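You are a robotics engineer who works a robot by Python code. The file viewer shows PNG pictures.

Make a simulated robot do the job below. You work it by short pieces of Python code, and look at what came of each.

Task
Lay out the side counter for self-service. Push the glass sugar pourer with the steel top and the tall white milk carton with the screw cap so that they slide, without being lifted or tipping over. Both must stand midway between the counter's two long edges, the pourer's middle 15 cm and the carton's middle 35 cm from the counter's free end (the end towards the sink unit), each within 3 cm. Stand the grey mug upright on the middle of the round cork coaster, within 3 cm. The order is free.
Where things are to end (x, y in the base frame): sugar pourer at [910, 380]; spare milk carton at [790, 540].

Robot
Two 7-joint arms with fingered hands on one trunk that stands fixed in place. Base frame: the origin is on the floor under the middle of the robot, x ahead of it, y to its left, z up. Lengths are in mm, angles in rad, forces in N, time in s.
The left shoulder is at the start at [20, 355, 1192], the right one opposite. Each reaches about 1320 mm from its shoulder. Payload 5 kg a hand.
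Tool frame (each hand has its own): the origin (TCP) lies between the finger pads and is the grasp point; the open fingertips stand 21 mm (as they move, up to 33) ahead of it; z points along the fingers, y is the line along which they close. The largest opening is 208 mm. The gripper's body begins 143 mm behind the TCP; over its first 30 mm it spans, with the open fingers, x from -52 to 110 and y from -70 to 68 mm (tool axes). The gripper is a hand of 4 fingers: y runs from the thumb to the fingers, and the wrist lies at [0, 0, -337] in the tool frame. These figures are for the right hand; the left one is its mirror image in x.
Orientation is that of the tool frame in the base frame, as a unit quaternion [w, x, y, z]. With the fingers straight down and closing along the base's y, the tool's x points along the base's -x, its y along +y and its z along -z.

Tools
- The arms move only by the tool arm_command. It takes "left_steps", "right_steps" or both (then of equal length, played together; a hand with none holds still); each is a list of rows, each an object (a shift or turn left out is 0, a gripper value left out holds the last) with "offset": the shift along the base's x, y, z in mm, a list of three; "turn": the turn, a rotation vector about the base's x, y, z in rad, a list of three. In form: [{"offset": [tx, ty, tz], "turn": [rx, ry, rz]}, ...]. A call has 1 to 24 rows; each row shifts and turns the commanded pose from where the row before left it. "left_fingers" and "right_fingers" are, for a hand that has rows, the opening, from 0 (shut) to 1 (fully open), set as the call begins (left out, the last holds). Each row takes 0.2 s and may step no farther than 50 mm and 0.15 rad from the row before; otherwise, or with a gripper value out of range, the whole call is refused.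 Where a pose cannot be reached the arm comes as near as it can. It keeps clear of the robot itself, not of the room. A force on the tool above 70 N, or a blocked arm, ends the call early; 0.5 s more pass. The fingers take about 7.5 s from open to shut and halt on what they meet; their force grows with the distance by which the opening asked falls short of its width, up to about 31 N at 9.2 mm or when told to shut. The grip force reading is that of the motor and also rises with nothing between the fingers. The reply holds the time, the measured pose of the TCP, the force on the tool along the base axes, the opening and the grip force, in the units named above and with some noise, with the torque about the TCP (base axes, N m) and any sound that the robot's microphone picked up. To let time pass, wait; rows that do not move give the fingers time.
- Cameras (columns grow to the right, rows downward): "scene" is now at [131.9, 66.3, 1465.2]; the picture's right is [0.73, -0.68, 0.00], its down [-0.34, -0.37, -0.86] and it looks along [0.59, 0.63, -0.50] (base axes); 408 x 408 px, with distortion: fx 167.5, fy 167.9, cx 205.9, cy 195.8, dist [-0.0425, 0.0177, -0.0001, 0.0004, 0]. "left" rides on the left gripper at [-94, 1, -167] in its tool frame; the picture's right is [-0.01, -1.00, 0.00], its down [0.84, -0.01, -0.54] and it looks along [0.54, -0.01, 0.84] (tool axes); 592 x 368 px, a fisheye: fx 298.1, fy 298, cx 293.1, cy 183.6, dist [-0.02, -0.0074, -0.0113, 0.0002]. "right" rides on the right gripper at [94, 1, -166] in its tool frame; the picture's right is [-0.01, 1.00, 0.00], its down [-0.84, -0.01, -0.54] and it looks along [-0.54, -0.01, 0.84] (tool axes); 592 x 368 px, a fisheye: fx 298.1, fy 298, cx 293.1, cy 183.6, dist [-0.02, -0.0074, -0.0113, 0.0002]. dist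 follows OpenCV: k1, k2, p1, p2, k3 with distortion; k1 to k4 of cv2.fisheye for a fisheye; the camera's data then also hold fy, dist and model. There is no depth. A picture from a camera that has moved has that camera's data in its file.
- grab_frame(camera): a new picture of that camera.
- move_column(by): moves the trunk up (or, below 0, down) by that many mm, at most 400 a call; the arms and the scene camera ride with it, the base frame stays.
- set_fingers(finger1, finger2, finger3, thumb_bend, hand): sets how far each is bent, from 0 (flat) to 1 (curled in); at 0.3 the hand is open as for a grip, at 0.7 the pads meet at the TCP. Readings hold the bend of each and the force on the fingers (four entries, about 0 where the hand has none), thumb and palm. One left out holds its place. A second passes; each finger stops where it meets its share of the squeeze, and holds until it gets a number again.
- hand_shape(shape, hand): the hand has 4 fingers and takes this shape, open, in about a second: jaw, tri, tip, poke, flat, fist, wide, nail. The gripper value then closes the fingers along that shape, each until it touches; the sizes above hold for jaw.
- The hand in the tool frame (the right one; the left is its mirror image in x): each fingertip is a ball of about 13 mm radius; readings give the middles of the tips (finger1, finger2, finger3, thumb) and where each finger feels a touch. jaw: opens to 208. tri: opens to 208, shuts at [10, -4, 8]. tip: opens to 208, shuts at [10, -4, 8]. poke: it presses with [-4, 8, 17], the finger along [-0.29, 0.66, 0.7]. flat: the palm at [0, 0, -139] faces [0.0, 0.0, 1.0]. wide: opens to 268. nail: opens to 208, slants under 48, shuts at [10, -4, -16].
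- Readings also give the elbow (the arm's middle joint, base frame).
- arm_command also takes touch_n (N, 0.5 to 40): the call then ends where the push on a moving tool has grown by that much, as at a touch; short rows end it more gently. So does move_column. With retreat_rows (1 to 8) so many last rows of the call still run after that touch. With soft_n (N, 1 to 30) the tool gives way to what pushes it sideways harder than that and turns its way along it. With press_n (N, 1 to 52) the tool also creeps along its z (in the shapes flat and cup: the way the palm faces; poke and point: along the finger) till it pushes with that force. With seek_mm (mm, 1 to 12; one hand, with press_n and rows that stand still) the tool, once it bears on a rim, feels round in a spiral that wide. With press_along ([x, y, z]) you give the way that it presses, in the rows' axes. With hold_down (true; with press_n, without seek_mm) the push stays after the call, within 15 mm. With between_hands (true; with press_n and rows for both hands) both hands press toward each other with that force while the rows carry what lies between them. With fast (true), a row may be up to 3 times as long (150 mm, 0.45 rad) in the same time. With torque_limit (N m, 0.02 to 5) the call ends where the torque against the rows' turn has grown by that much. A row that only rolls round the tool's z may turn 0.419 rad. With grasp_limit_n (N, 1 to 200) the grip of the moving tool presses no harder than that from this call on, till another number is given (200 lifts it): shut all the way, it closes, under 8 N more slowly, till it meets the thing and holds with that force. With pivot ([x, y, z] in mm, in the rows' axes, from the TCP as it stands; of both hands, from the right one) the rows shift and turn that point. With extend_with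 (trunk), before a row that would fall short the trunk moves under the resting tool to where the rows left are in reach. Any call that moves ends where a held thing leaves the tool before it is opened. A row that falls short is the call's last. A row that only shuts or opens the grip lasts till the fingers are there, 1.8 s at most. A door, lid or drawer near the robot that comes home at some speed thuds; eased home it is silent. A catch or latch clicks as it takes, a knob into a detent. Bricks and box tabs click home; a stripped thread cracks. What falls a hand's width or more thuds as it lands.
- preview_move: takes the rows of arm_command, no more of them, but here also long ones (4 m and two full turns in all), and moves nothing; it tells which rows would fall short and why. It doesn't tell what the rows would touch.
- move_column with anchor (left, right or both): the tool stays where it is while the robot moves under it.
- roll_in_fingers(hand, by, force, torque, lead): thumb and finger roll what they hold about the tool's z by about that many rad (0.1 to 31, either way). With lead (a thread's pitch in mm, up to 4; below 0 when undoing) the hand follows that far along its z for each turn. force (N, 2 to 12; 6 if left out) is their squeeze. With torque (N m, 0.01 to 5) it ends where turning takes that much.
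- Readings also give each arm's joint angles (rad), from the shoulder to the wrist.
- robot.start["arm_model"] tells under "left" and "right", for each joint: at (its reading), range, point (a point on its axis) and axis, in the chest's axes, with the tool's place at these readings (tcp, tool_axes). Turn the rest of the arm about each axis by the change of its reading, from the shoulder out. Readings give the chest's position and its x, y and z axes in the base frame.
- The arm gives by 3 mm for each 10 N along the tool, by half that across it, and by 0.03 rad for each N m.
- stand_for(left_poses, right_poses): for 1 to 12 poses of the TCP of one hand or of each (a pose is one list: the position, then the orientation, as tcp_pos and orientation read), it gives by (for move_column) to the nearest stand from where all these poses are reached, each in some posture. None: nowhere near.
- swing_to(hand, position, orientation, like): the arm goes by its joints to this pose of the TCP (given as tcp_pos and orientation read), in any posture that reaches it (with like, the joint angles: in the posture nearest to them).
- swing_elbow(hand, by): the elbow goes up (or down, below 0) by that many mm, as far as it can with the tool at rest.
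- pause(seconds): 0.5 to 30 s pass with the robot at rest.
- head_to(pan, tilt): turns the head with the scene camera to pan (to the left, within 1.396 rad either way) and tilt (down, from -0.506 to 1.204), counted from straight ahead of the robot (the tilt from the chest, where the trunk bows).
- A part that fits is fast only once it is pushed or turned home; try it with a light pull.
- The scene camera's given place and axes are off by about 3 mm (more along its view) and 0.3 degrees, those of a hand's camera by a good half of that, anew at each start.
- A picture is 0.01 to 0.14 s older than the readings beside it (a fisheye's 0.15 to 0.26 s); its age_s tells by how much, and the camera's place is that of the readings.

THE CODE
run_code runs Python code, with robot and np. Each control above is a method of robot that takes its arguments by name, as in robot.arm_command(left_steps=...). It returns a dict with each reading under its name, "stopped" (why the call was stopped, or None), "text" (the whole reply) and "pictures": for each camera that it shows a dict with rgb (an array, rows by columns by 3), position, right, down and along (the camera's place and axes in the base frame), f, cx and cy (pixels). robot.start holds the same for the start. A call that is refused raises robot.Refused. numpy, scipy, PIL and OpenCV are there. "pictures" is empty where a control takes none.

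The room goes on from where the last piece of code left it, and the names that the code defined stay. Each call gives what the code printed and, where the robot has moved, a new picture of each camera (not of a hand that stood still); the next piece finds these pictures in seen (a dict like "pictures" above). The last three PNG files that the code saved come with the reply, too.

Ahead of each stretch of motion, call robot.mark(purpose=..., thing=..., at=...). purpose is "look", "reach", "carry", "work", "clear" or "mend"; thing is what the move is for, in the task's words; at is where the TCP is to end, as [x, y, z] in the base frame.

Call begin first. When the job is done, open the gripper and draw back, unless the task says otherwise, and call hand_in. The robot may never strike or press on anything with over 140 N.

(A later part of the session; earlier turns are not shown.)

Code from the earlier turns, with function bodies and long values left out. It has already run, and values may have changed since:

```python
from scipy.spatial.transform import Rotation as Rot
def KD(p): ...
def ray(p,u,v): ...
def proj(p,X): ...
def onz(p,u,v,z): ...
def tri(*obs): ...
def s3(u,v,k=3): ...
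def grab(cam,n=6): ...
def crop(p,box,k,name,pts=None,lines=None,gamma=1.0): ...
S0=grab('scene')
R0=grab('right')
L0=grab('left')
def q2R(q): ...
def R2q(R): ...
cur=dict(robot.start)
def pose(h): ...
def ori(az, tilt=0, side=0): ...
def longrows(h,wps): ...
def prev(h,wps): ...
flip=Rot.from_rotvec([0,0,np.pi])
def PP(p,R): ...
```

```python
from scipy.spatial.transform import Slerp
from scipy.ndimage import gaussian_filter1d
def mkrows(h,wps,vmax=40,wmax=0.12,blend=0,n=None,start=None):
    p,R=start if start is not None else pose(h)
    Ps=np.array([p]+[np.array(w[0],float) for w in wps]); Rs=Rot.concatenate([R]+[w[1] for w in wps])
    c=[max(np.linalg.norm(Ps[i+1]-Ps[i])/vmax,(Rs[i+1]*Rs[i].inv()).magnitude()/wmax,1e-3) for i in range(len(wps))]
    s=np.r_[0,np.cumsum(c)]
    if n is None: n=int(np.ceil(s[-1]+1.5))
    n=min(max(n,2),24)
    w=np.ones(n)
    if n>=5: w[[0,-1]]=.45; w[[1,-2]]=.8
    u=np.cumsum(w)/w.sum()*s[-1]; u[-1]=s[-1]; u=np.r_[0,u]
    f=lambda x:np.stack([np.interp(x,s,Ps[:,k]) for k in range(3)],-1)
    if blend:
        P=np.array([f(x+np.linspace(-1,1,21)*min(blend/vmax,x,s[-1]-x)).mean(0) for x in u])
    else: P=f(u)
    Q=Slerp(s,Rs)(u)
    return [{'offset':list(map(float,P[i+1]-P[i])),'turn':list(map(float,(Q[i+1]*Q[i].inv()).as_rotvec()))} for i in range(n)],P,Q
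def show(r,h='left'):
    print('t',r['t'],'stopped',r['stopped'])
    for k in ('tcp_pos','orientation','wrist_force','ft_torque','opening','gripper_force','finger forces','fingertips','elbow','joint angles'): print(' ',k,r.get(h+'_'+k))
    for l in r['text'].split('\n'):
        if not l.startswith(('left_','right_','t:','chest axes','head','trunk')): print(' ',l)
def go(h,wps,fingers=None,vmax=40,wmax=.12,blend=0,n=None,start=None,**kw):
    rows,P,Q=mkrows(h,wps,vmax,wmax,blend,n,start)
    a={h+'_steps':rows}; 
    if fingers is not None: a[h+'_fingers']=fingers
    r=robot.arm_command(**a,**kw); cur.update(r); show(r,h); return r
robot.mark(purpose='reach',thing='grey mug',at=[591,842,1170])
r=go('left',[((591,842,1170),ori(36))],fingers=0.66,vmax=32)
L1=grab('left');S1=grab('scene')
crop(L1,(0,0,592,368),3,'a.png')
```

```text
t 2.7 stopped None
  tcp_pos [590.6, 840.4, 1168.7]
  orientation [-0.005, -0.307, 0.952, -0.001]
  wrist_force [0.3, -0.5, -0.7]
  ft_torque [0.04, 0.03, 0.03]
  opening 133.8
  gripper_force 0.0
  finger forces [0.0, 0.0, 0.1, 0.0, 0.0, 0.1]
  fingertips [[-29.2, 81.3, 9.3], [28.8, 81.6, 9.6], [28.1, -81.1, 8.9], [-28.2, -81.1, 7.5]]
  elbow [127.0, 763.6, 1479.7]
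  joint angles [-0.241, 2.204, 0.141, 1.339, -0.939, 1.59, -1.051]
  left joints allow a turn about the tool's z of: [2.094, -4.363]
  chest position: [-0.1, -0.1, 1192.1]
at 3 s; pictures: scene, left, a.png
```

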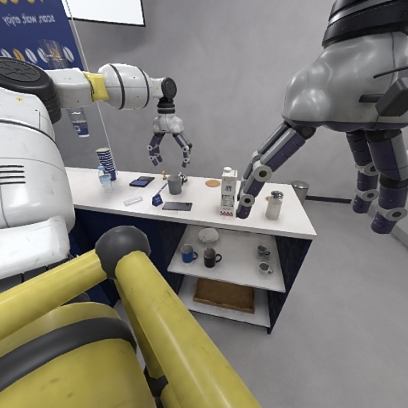

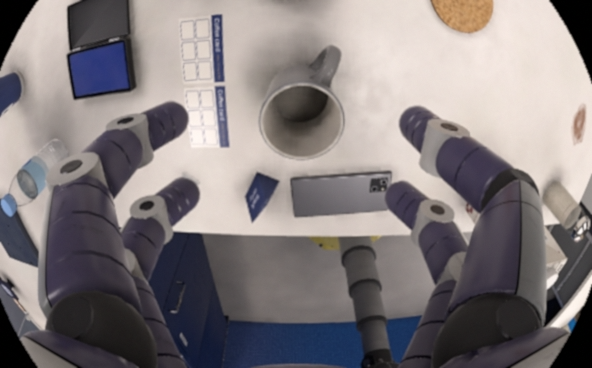

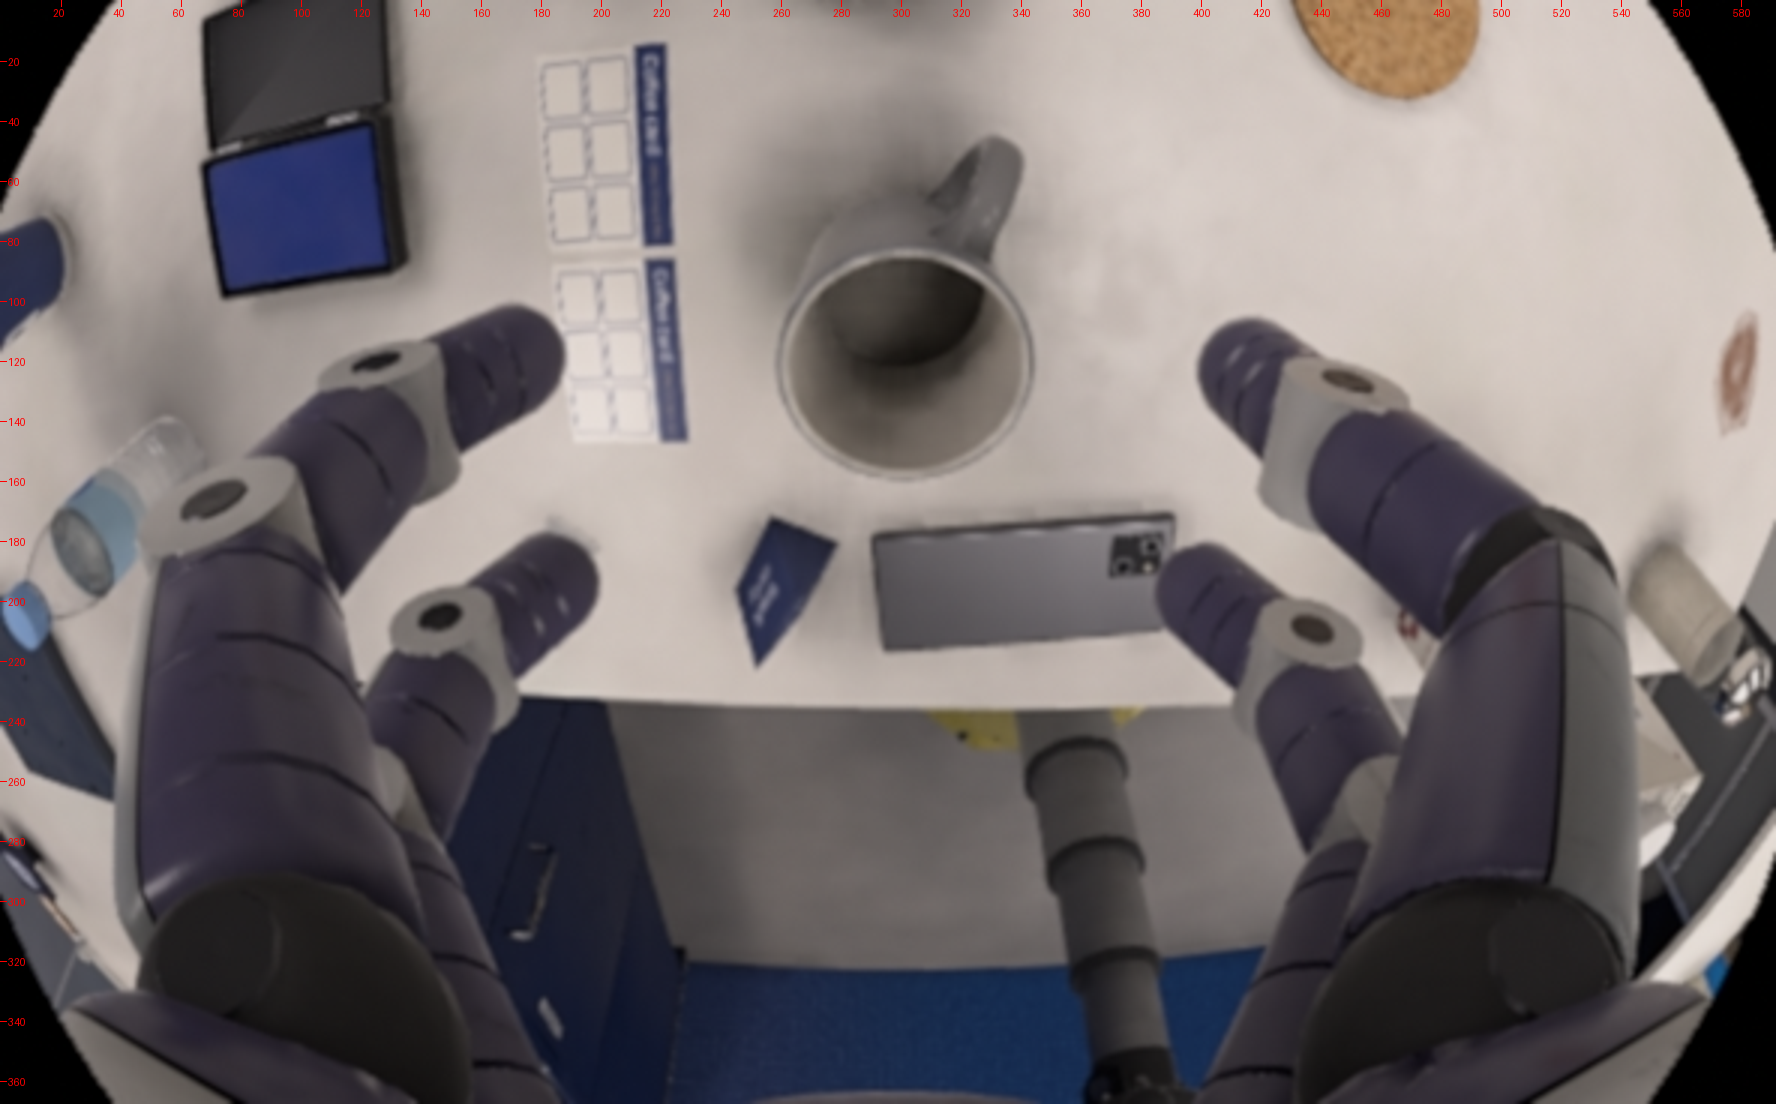

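```python
print('phone a',tri((L0,*s3(930,76)),(L1,*s3(883,651))),tri((L0,*s3(930,76)),(L1,*s3(883,651)),(S0,161.7,208.3)))
print('sign',tri((L0,*s3(843,37)),(L1,*s3(757,668))))
for z in (980,985,990,995):
    n=np.array([.8106,.5856,0])
    print(z,[round(float(onz(p,*uv,z)@n),1) for p,uv in [(L0,s3(560,172)),(L0,s3(900,160)),(L0,s3(1300,200)),(L1,s3(600,700)),(L1,s3(900,709)),(L1,s3(1200,706)),(R0,(194.3,215.7)),(R0,(430,213.7)),(S0,(316.5,234.5)),(S0,(140,212.2))]])
from scipy.optimize import least_squares
def circ(c,r,z,n=48): a=np.linspace(0,2*np.pi,n+1); return np.stack([c[0]+r*np.cos(a),c[1]+r*np.sin(a),np.full(n+1,z)],1)
def fitc(P):
    P=np.array(P)[:,:2]; s=least_squares(lambda x:np.linalg.norm(P-x[:2],axis=1)-x[2],[*P.mean(0),40]); return s.x,s.fun
rim=[s3(*x) for x in [(777,365),(1034,362),(905,248),(905,481),(815,282),(996,282),(815,446),(996,445)]]
for z in (1070,1080,1090):
    x,f=fitc([onz(L1,*u,z) for u in rim]); pr=proj(S1,circ(x,x[2],z)); print(z,x,f,pr.min(0),pr.max(0))
print('handle',onz(L1,*s3(1003,140),1045),onz(L1,*s3(968,245),1068))
print('coaster',fitc([onz(L1,*s3(*u),991) for u in [(1293,0),(1312,45),(1350,82),(1400,98),(1450,84),(1477,45),(1480,5)]]),onz(S0,212.3,182.8,991))
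print('stain',onz(L1,*s3(1738,372),986))
x,f=fitc([onz(L1,*u,1080) for u in rim])
crop(S1,(155,160,230,205),16,'a.png',lines=[circ(x,x[2],1080),circ(x,x[2]-3,986)])
```

```text
phone a (array([434.8, 722.9, 982. ]), [0.1, 0.1]) (array([437.7, 724.7, 989.4]), [3.2, 2.2, 2.3])
sign (array([ 421.8,  774.9, 1021.3]), [9.2, 9.2])
980 [730.4, 731.6, 731.5, 733.7, 733.3, 732.4, 729.1, 729.1, 740.6, 741.5]
985 [731.0, 732.2, 732.2, 738.4, 738.0, 737.2, 725.0, 725.1, 734.5, 735.3]
990 [731.7, 732.9, 732.8, 743.1, 742.7, 741.9, 721.0, 721.0, 728.3, 729.2]
995 [732.3, 733.5, 733.5, 747.8, 747.4, 746.6, 716.9, 717.0, 722.2, 723.0]
1070 [588.6 828.9  40.3] [ 0.5  0.5 -0.4 -0.1  0.1 -0.1 -0.3 -0.2] [166.5 176. ] [180.9 181.9]
1080 [591.6 831.4  38.8] [ 0.5  0.5 -0.4 -0.1  0.1 -0.1 -0.2 -0.2] [166.8 174.3] [180.6 179.8]
1090 [594.6 834.   37.3] [ 0.4  0.5 -0.4 -0.1  0.1 -0.1 -0.2 -0.2] [167.1 172.5] [180.4 177.8]
handle [ 664.3  846.6 1045. ] [ 632.3  838.3 1068. ]
coaster (array([831.6, 760.5,  50.3]), array([-0.4,  0.6,  0.2, -0.6, -0. ,  0.5, -0.2])) [831. 760. 991.]
stain [920.3 404.9 986. ]
at 3 s; pictures: a.png
```

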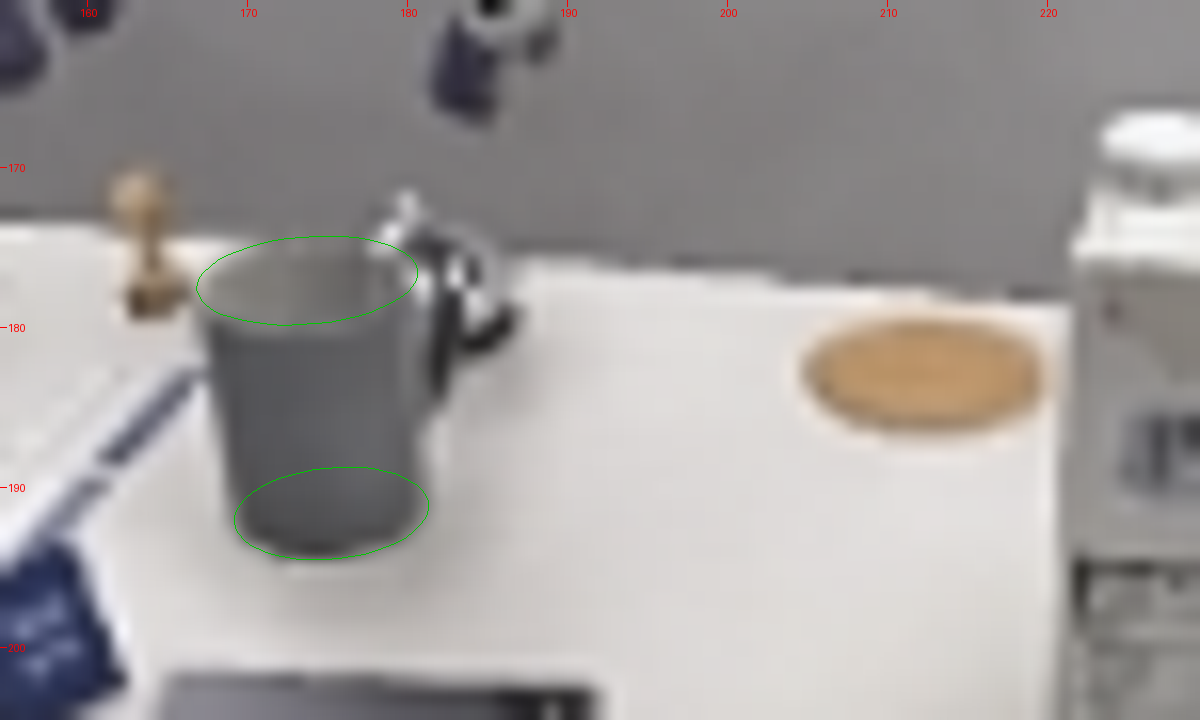

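```python
robot.mark(purpose='reach',thing='grey mug',at=[590,830,1046])
r=go('left',[((590,830,1110),ori(24)),((590,830,1046),ori(22))],fingers=0.5,vmax=20,wmax=.08,blend=15)
L2=grab('left');S2=grab('scene')
crop(L2,(0,0,592,368),3,'a.png',lines=[circ((590,830),39.6,1074)])
```

```text
t 4.7 stopped None
  tcp_pos [589.3, 831.5, 1046.3]
  orientation [0.004, -0.192, 0.981, 0.001]
  wrist_force [-0.4, 0.9, -0.2]
  ft_torque [-0.03, 0.0, 0.03]
  opening 104.0
  gripper_force 0.1
  finger forces [0.0, 0.0, 0.1, 0.1, 0.0, 0.0]
  fingertips [[-29.2, 65.1, 8.5], [29.3, 65.6, 7.4], [28.7, -65.3, 8.1], [-29.2, -63.2, 7.6]]
  elbow [116.7, 797.1, 1426.7]
  joint angles [-0.25, 2.082, 0.105, 1.513, -1.066, 1.433, -1.182]
  left joints allow a turn about the tool's z of: [1.92, -4.538]
  chest position: [-0.1, 0.2, 1192.1]
at 5 s; pictures: scene, left, a.png
```

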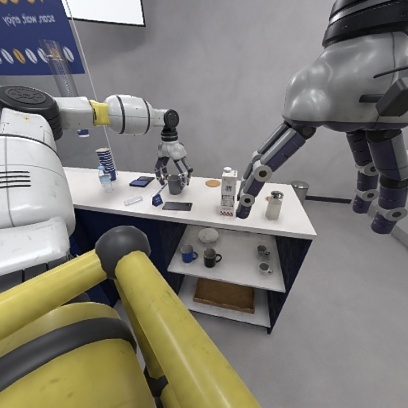

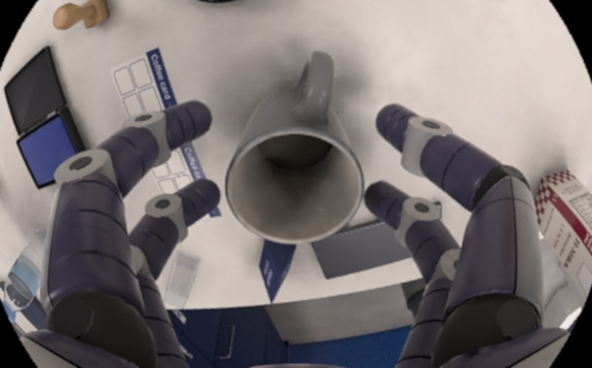

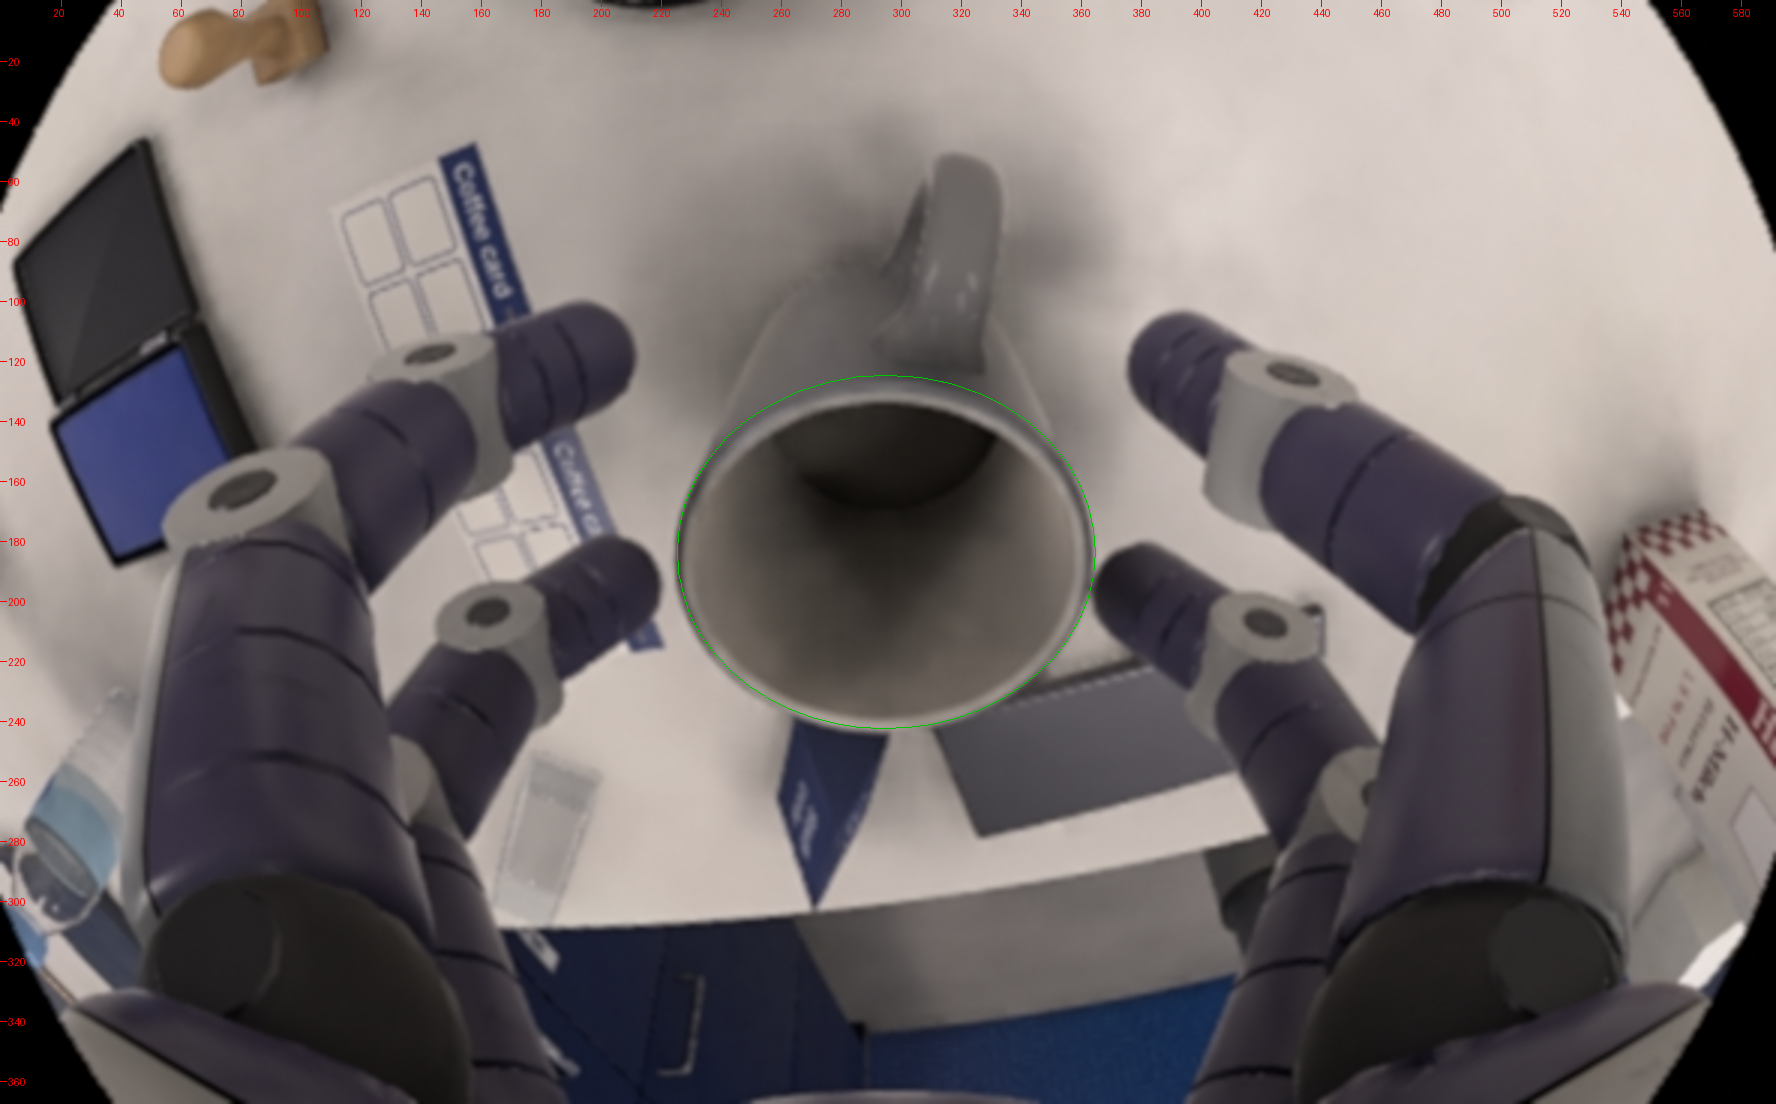

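```python
print(tri((L1,*s3(666,44)),(L2,*s3(475,143))),tri((L1,*s3(689,441)),(L2,*s3(665,647))),tri((L1,*s3(883,651)),(L2,*s3(979,838))),tri((L0,*s3(930,76)),(L2,*s3(979,838))))
z0={'offset':[0,0,0]}
r=robot.arm_command(left_steps=[z0],left_fingers=0.0,grasp_limit_n=16); cur.update(r); show(r)
```

```text
(array([618.1, 964.9, 976.8]), [1.3, 1.3]) (array([479.3, 863. , 983.1]), [0.6, 0.6]) (array([440.1, 726.4, 990. ]), [0.5, 0.5]) (array([434.9, 722.9, 985.1]), [0.2, 0.2])
t 7.4 stopped None
  tcp_pos [589.5, 831.1, 1046.0]
  orientation [0.004, -0.192, 0.981, 0.001]
  wrist_force [-0.9, 0.1, 0.9]
  ft_torque [0.0, -0.01, -0.01]
  opening 53.1
  gripper_force 16.0
  finger forces [12.1, 11.9, 12.2, 0.0, 11.0, 0.0]
  fingertips [[-28.6, 34.5, 7.5], [28.4, 39.2, 8.2], [28.2, -41.1, 7.5], [-30.6, -36.9, 6.6]]
  elbow [116.5, 797.3, 1426.4]
  joint angles [-0.248, 2.08, 0.103, 1.515, -1.068, 1.431, -1.182]
  left joints allow a turn about the tool's z of: [1.92, -4.538]
  chest position: [0.1, -0.0, 1192.0]
at 7 s; pictures: scene, left
```

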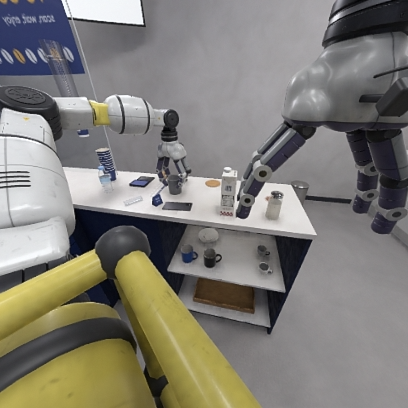

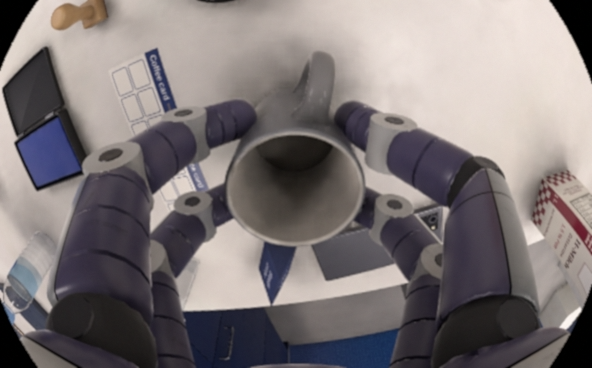

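```python
robot.mark(purpose='carry',thing='grey mug',at=[833,760,1051])
r=go('left',[((595,829,1105),ori(22)),((825,762,1105),ori(22)),((833,760,1066),ori(22))],vmax=24,blend=35)
L3=grab('left');S3=grab('scene')
crop(L3,(150,0,450,280),4,'a.png',lines=[circ((833,760),51,986)])
crop(S3,(180,140,250,205),14,'b.png')
```

```text
t 11.1 stopped None
  tcp_pos [832.0, 759.7, 1068.3]
  orientation [-0.001, -0.192, 0.981, 0.002]
  wrist_force [-0.1, -0.1, -2.8]
  ft_torque [0.0, 0.04, 0.01]
  opening 52.6
  gripper_force 15.8
  finger forces [17.5, 16.7, 19.0, 0.0, 19.1, 0.0]
  fingertips [[-28.6, 34.5, 7.5], [28.4, 39.2, 8.2], [28.2, -41.1, 7.5], [-30.6, -36.9, 6.6]]
  elbow [377.2, 648.5, 1414.0]
  joint angles [-0.932, 2.496, 0.442, 0.792, -0.737, 1.499, -1.365]
  left joints allow a turn about the tool's z of: [1.745, -4.363]
  chest position: [0.2, -0.1, 1192.1]
at 11 s; pictures: scene, left, a.png, b.png
```

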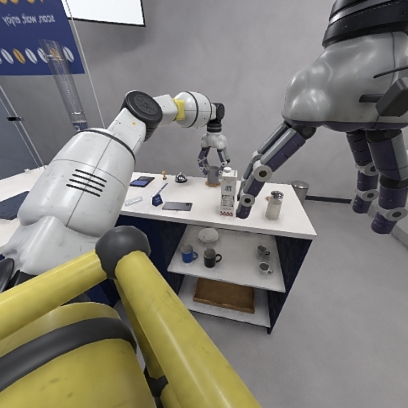

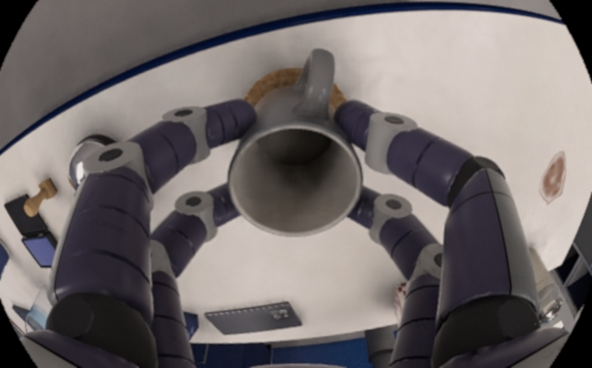

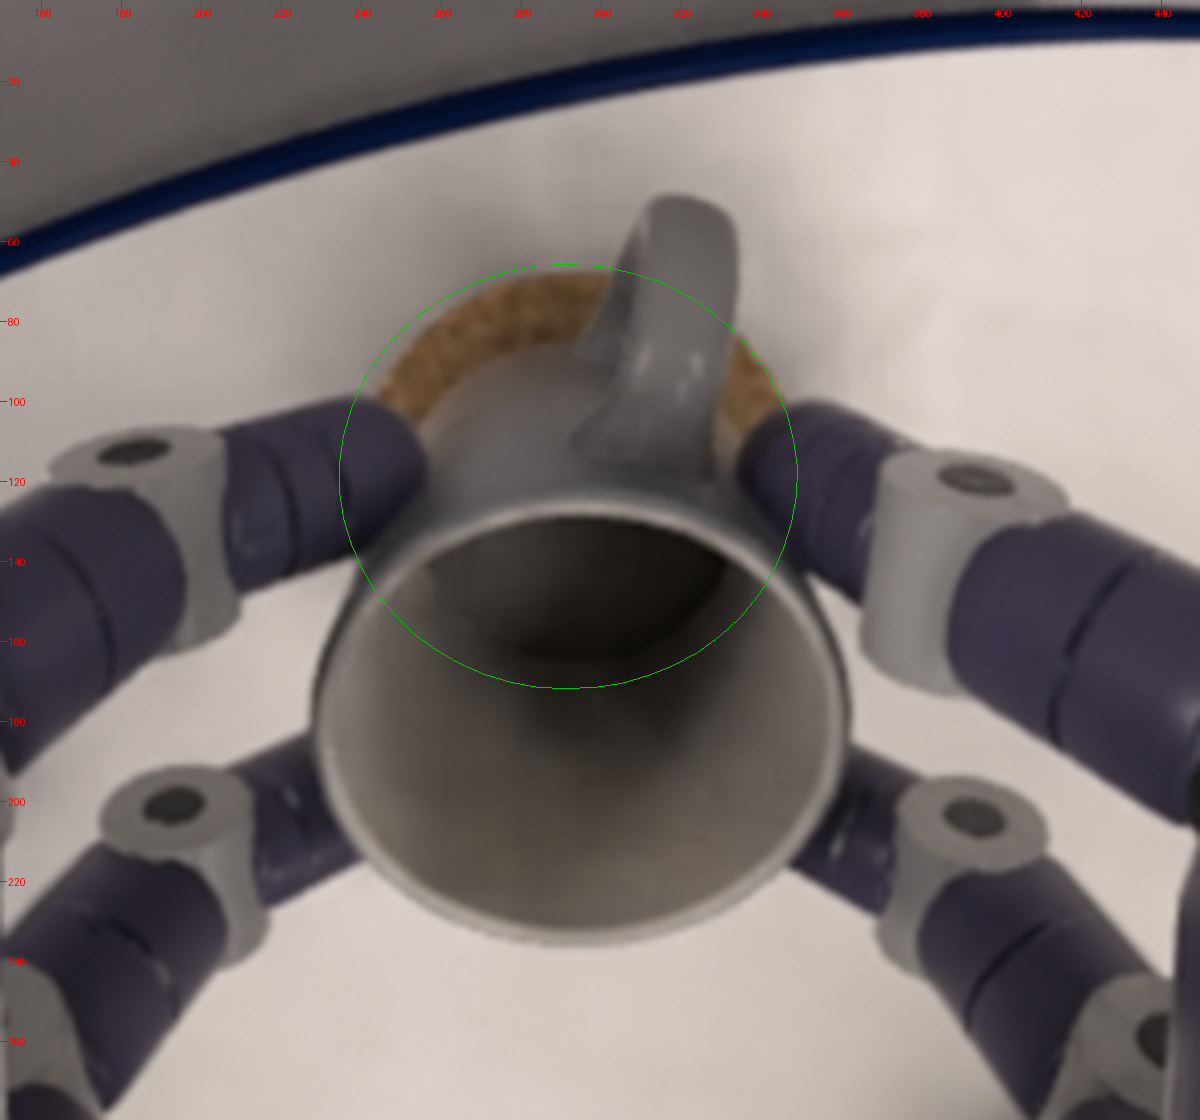

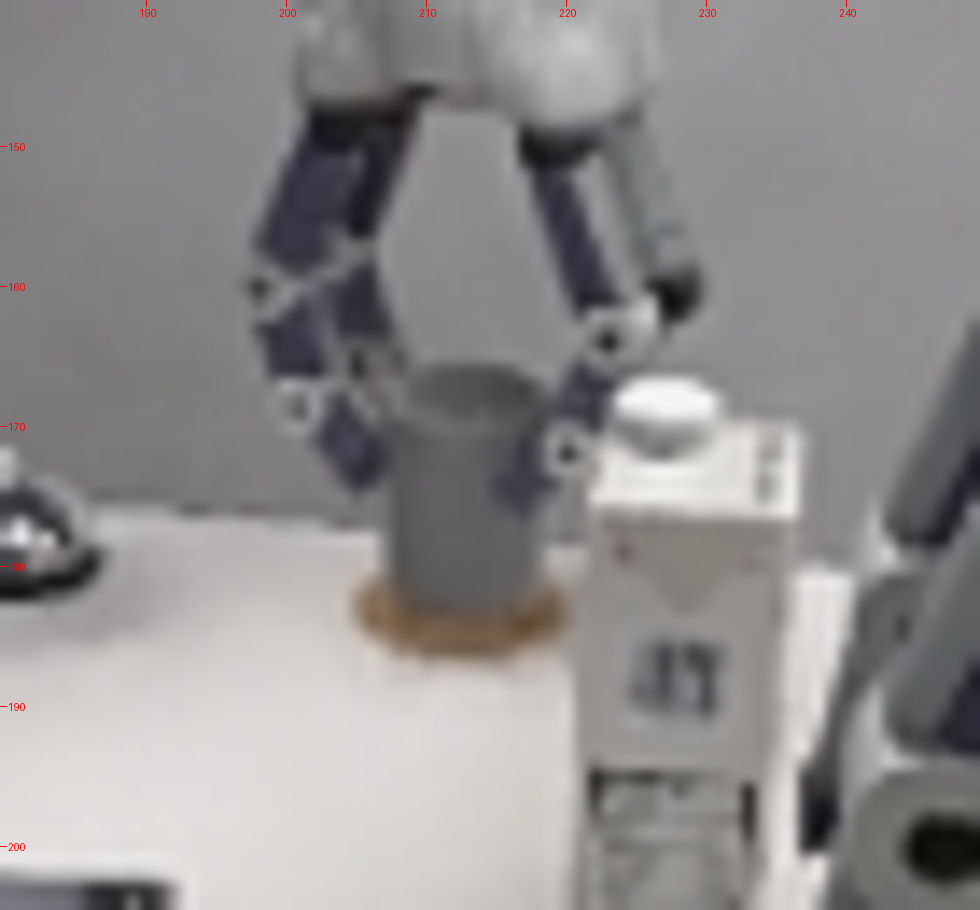

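```python
rows=[{'offset':[0.3,-1.5,-4]},{'offset':[0,0,-4]},{'offset':[0,0,-3]}]+[{'offset':[0,0,-1.5]}]*8
r=robot.arm_command(left_steps=rows,touch_n=3.0); cur.update(r); show(r)
```

```text
t 12.2 stopped stopped in row 3 (left hand): the force on the tool changed by as much as was asked; the commanded pose now lies on the row's line, as far along as the tool got
  tcp_pos [833.9, 758.3, 1060.9]
  orientation [0.0, -0.192, 0.981, 0.001]
  wrist_force [-1.0, -0.6, -1.0]
  ft_torque [0.03, -0.06, 0.02]
  opening 52.6
  gripper_force 15.6
  finger forces [17.6, 16.8, 19.3, 0.1, 19.1, 0.0]
  fingertips [[-28.6, 34.5, 7.5], [28.4, 39.2, 8.2], [28.2, -41.1, 7.5], [-30.6, -36.9, 6.6]]
  elbow [376.0, 652.3, 1412.4]
  joint angles [-0.932, 2.492, 0.44, 0.808, -0.737, 1.484, -1.358]
  left joints allow a turn about the tool's z of: [1.745, -4.363]
  chest position: [0.0, -0.0, 1192.0]
  stopped in row 3 (left hand): the force on the tool changed by as much as was asked; the commanded pose now lies on the row's line, as far along as the tool got
at 12 s; pictures: scene, left
```

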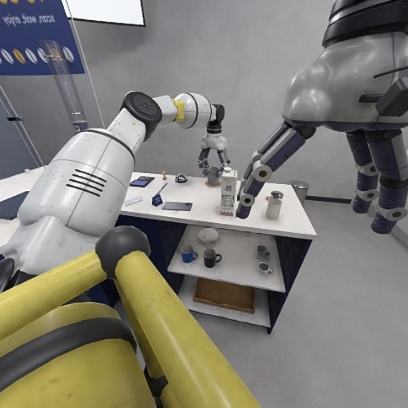

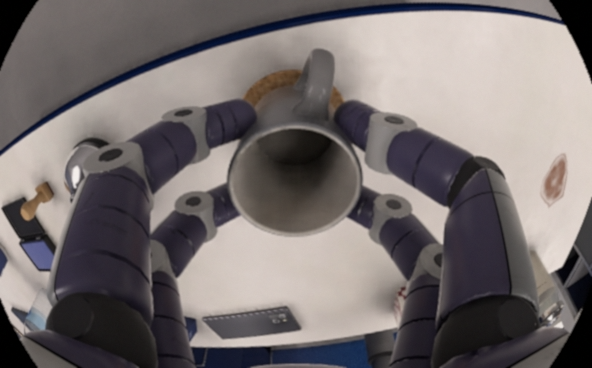

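```python
L4=grab('left');S4=grab('scene')
def force(n=8):
    F=[]
    for i in range(n):
        r=robot.grab_frame(camera='left'); 
        if 'left_wrist_force' in r: F.append(r['left_wrist_force'])
    return np.mean(F,0) if F else r.keys()
print(force())
crop(L4,(200,30,400,260),5,'a.png',lines=[circ((834,758),39.3,1081),circ((833,759),50,987)])
crop(L2,(200,30,400,260),5,'b.png',lines=[circ((589,830),39.3,1075)])
```

```text
dict_keys(['stopped', 'text', 'taken', 'pictures'])
at 12 s; pictures: a.png, b.png
```

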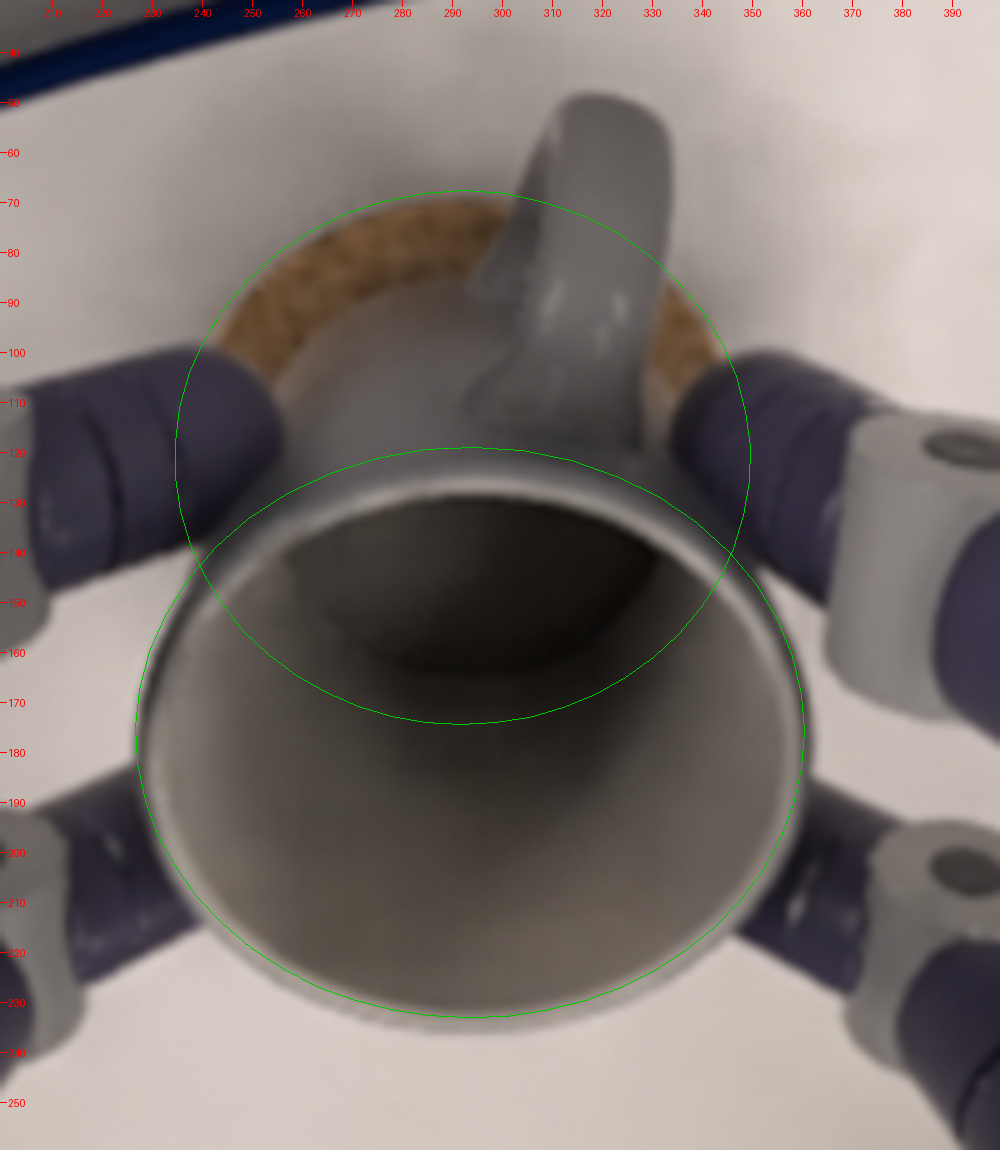

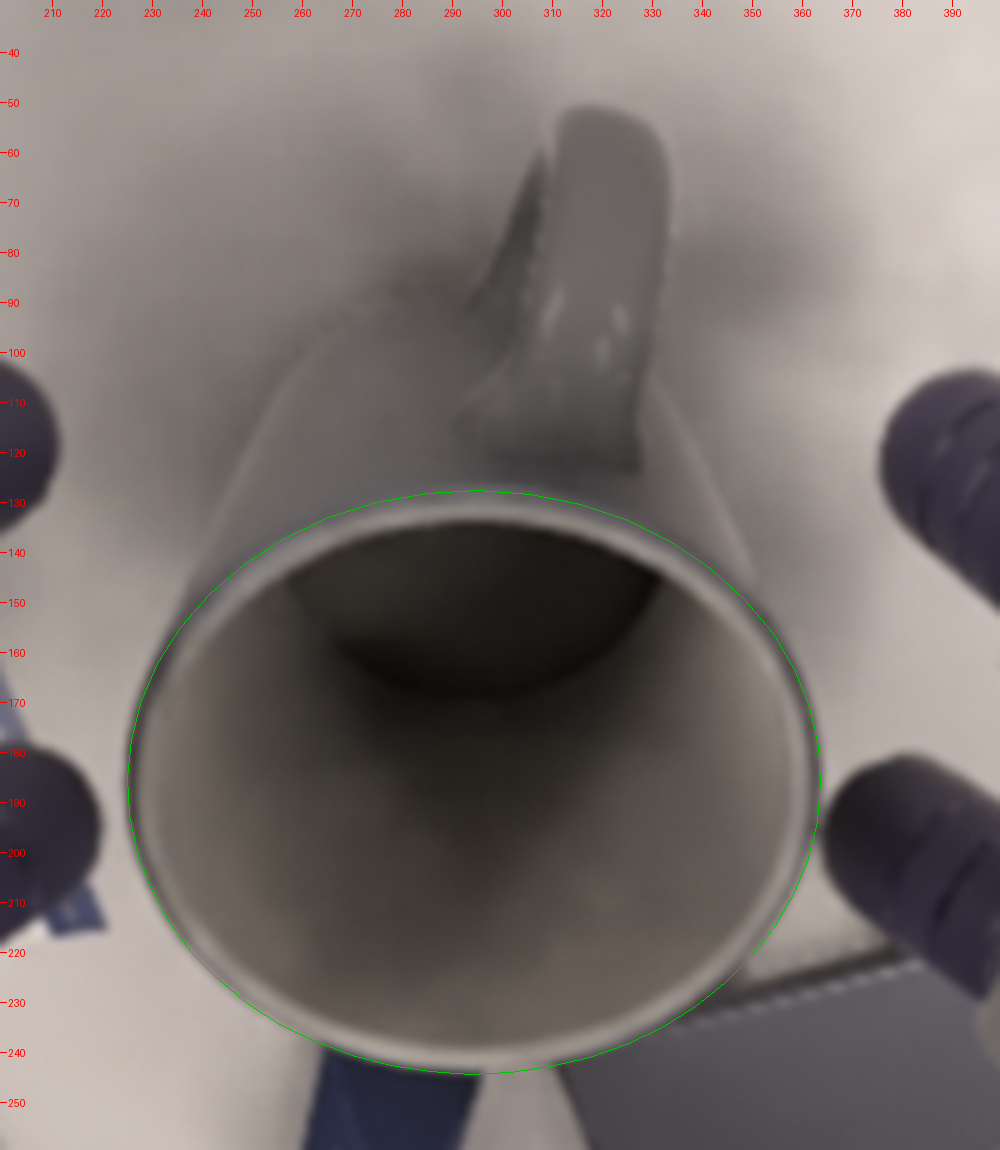

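```python
robot.mark(purpose='clear',thing='grey mug',at=[834,758,1140])
r=robot.arm_command(left_steps=[{'offset':[0,0,-1]},z0,z0,z0,z0,z0],left_fingers=0.56); cur.update(r); show(r); print(r['left_bend'])
ZT=981
nv=np.array([.8106,.5856,0]);tv=np.array([-.5856,.8106,0]);ez=np.array([0,0,1.])
NT=lambda P:np.array([P[0]*nv[0]+P[1]*nv[1],P[0]*tv[0]+P[1]*tv[1]])
W=lambda n,t,z:n*nv+t*tv+z*ez
for nm,p,uv in [('c1',R0,(357.5,237)),('c2',R0,(384.5,236.3)),('c2',L0,s3(1446,135)),('c4',L0,s3(1452,32)),('c4',L2,s3(1622,538)),('c3',L2,s3(1702,511)),('near',R0,(194.3,215.7)),('far',R0,(228.5,328.7)),('far',L3,(561,23)),('faredge',L3,(430,19.5)),('pourer front',R0,(275.5,240.7)),('stain',L3,(553,177))]:
    P=onz(p,*uv,ZT); print(nm,P,NT(P))
print(NT((910,380)),NT((790,540)),NT((834,758)))
wps=[((834,758,1150),ori(22)),(W(980,200,1160),ori(30,12)),(W(730,200,1100),ori(36,36)),(W(705,100,1060),ori(36,40)),(W(715,14,1030),ori(36,40)),(W(760,14,1026),ori(36,40)),(W(930,-22,1026),ori(36,40))]
prev('left',wps)
```

```text
t 14.4 stopped None
  tcp_pos [832.3, 758.1, 1059.7]
  orientation [0.0, -0.192, 0.981, 0.001]
  wrist_force [0.1, -1.0, 0.2]
  ft_torque [-0.02, -0.01, -0.01]
  opening 116.0
  gripper_force 0.0
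  finger forces [0.1, 0.1, 0.1, 0.0, 0.1, 0.0]
  fingertips [[-29.2, 71.7, 7.3], [29.1, 69.1, 8.2], [29.3, -72.0, 9.5], [-30.2, -70.7, 8.1]]
  elbow [374.6, 653.0, 1412.4]
  joint angles [-0.932, 2.491, 0.44, 0.81, -0.737, 1.482, -1.358]
  left joints allow a turn about the tool's z of: [1.745, -4.363]
  chest position: [0.0, -0.1, 1192.1]
[0.48, 0.48, 0.47, 0.48]
c1 [650.6 445.  981. ] [788.  -20.2]
c2 [614.6 496.4 981. ] [789.   42.5]
c2 [617.8 491.5 981. ] [788.6  36.6]
c4 [667.7 531.1 981. ] [852.3  39.5]
c4 [667.1 530.5 981. ] [851.4  39.4]
c3 [704.3 480.8 981. ] [852.5 -22.8]
near [807.  126.6 981. ] [ 728.3 -370. ]
far [1191.   402.9  981. ] [1201.4 -370.8]
far [1096.9  533.6  981. ] [1201.6 -209.8]
faredge [973.5 689.5 981. ] [1192.9  -11.1]
pourer front [762.  304.3 981. ] [ 795.9 -199.6]
stain [925.2 400.1 981. ] [ 984.3 -217.5]
[ 960.2 -224.9] [956.6 -24.9] [1119.9  126. ]
left hand would fall short: row 3, 4, 5 (row 3: joint 4 at its end (1 is at the shoulder); short by 8.0 mm and 0.017 rad; another posture of the arm reaches the last pose; with extend_with the robot looks for a place from which the rows are in reach)
left fingertips at the last pose, as now bent (base frame): [[748.0, 601.0, 1039.0], [713.0, 574.0, 1002.0], [796.0, 459.0, 1001.0], [832.0, 486.0, 1040.0]]
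at 14 s; pictures: scene, left
```

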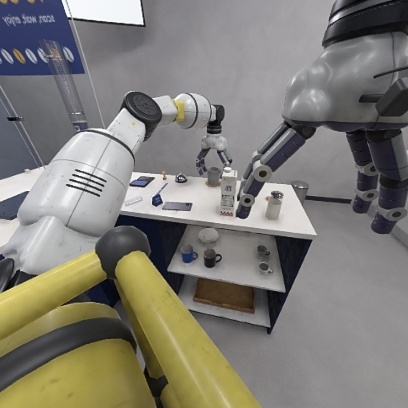

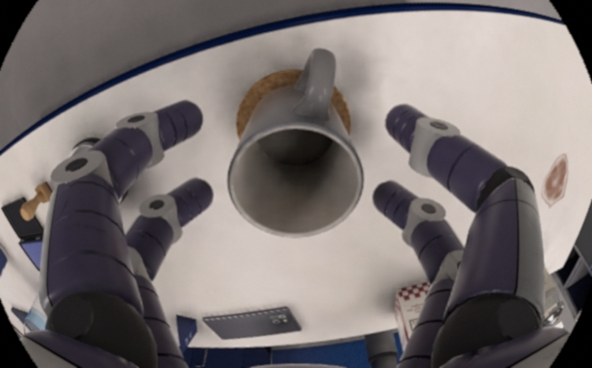

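```python
def handpts(yf=71,yr=71):
    S=[]
    for x,y in ((-29,yf),(29,yr)):
        for sg in (1,-1):
            ch=np.array([[x,sg*y,8],[x,sg*(y+22),-22],[x,sg*(y*.55+50),-62],[x,sg*45,-135]])
            for i in range(3):
                for a in np.linspace(0,1,6): S.append([*(ch[i]*(1-a)+ch[i+1]*a),13 if i==0 and a<.7 else 18])
    for y in (-70,-35,0,35,70):
        S+=[[-56,y,-139,0],[56,y,-139,0]]
    for y in (-45,0,45): S+=[[-110,y,-143,0],[-120,y,-180,0],[-83,y,-143,0]]
    return np.array(S)
def clear(P,Q,obs,H):
    out={}
    for nm,(c,hw,top) in obs.items():
        m=1e9
        for i in range(len(P)):
            X=Q[i].apply(H[:,:3])+P[i]
            d=np.stack([abs(X@nv-c[0])-hw[0],abs(X@tv-c[1])-hw[1],X[:,2]-top],1)
            dd=(np.linalg.norm(np.maximum(d,0),axis=1)+np.minimum(d.max(1),0)-H[:,3]).min()
            if dd<m: m=dd;k=i
        out[nm]=(round(float(m),1),k)
    return out
obs={'carton':((820,9),(32,31),1188),'cap':((833,21),(15,15),1204),'pourer':((826,-202),(31,31),1127),'mug':((1120,126),(30,30),1085),'counter':((963,300),(232,670),981)}
wps=[((833,758,1150),ori(22)),(W(980,195,1160),ori(28,3)),(W(730,195,1120),ori(36,12)),(W(708,90,1090),ori(36,22)),(W(722,12,1055),ori(36,32)),(W(752,12,1030),ori(36,40))]
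rows,P,Q=mkrows('left',wps,vmax=36,wmax=.1,blend=30)
print(len(rows),max(np.linalg.norm(r['offset']) for r in rows),clear(P,Q,obs,handpts()))
print(robot.preview_move(left_steps=rows)['text'])
```

```text
23 34.74907207733677 {'carton': (24.9, 23), 'cap': (47.1, 13), 'pourer': (78.5, 23), 'mug': (22.0, 0), 'counter': (11.2, 23)}
every row is in reach
left fingertips at the last pose, as now bent (base frame): [[584.0, 524.0, 1043.0], [548.0, 497.0, 1005.0], [632.0, 383.0, 1005.0], [668.0, 409.0, 1043.0]]
at 14 s; pictures: scene
```

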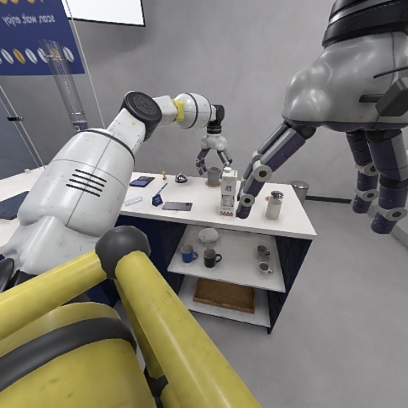

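```python
r=go('left',[((832,758,1140),ori(22))],vmax=24)
L5=grab('left');S5=grab('scene')
end=W(750,12,1031)
robot.mark(purpose='reach',thing='milk carton',at=[float(x) for x in end])
wps=[(W(980,195,1160),ori(28,3)),(W(730,195,1120),ori(36,12)),(W(708,90,1090),ori(36,22)),(W(722,12,1055),ori(36,32)),(end,ori(36,40))]
r=go('left',wps,vmax=32,wmax=.085,blend=30)
L6=grab('left');S6=grab('scene');R6=grab('right')
crop(R6,(230,150,480,368),6,'a.png')
crop(L6,(0,0,592,368),3,'b.png')
crop(L5,(0,0,592,368),3,'c.png')
```

```text
t 15.9 stopped None
  tcp_pos [833.0, 758.2, 1140.6]
  orientation [0.002, -0.192, 0.981, -0.001]
  wrist_force [-0.7, 0.2, 0.0]
  ft_torque [-0.04, -0.04, -0.01]
  opening 116.0
  gripper_force 0.0
  finger forces [0.0, 0.0, 0.0, 0.0, 0.0, 0.1]
  fingertips [[-29.2, 71.7, 7.3], [29.1, 69.1, 8.2], [29.3, -72.0, 9.5], [-30.2, -70.7, 8.1]]
  elbow [380.9, 630.7, 1426.3]
  joint angles [-0.911, 2.539, 0.447, 0.668, -0.712, 1.614, -1.41]
  left joints allow a turn about the tool's z of: [1.571, -4.363]
  chest position: [0.1, -0.0, 1192.0]
t 21.0 stopped None
  tcp_pos [600.8, 448.5, 1029.9]
  orientation [0.325, -0.289, 0.894, 0.106]
  wrist_force [-0.3, -0.3, 0.3]
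  ft_torque [-0.08, 0.05, -0.01]
  opening 116.1
  gripper_force 0.0
  finger forces [0.0, 0.1, 0.0, 0.0, 0.1, 0.1]
  fingertips [[-29.2, 71.7, 7.3], [29.1, 69.1, 8.2], [29.3, -72.0, 9.5], [-30.2, -70.7, 8.1]]
  elbow [238.8, 699.5, 1494.2]
  joint angles [-0.545, 2.351, 0.667, 2.417, -1.822, 1.351, 0.503]
  left joints allow a turn about the tool's z of: [3.491, -2.618]
  chest position: [0.2, -0.1, 1191.7]
at 21 s; pictures: scene, left, a.png, b.png, c.png
```

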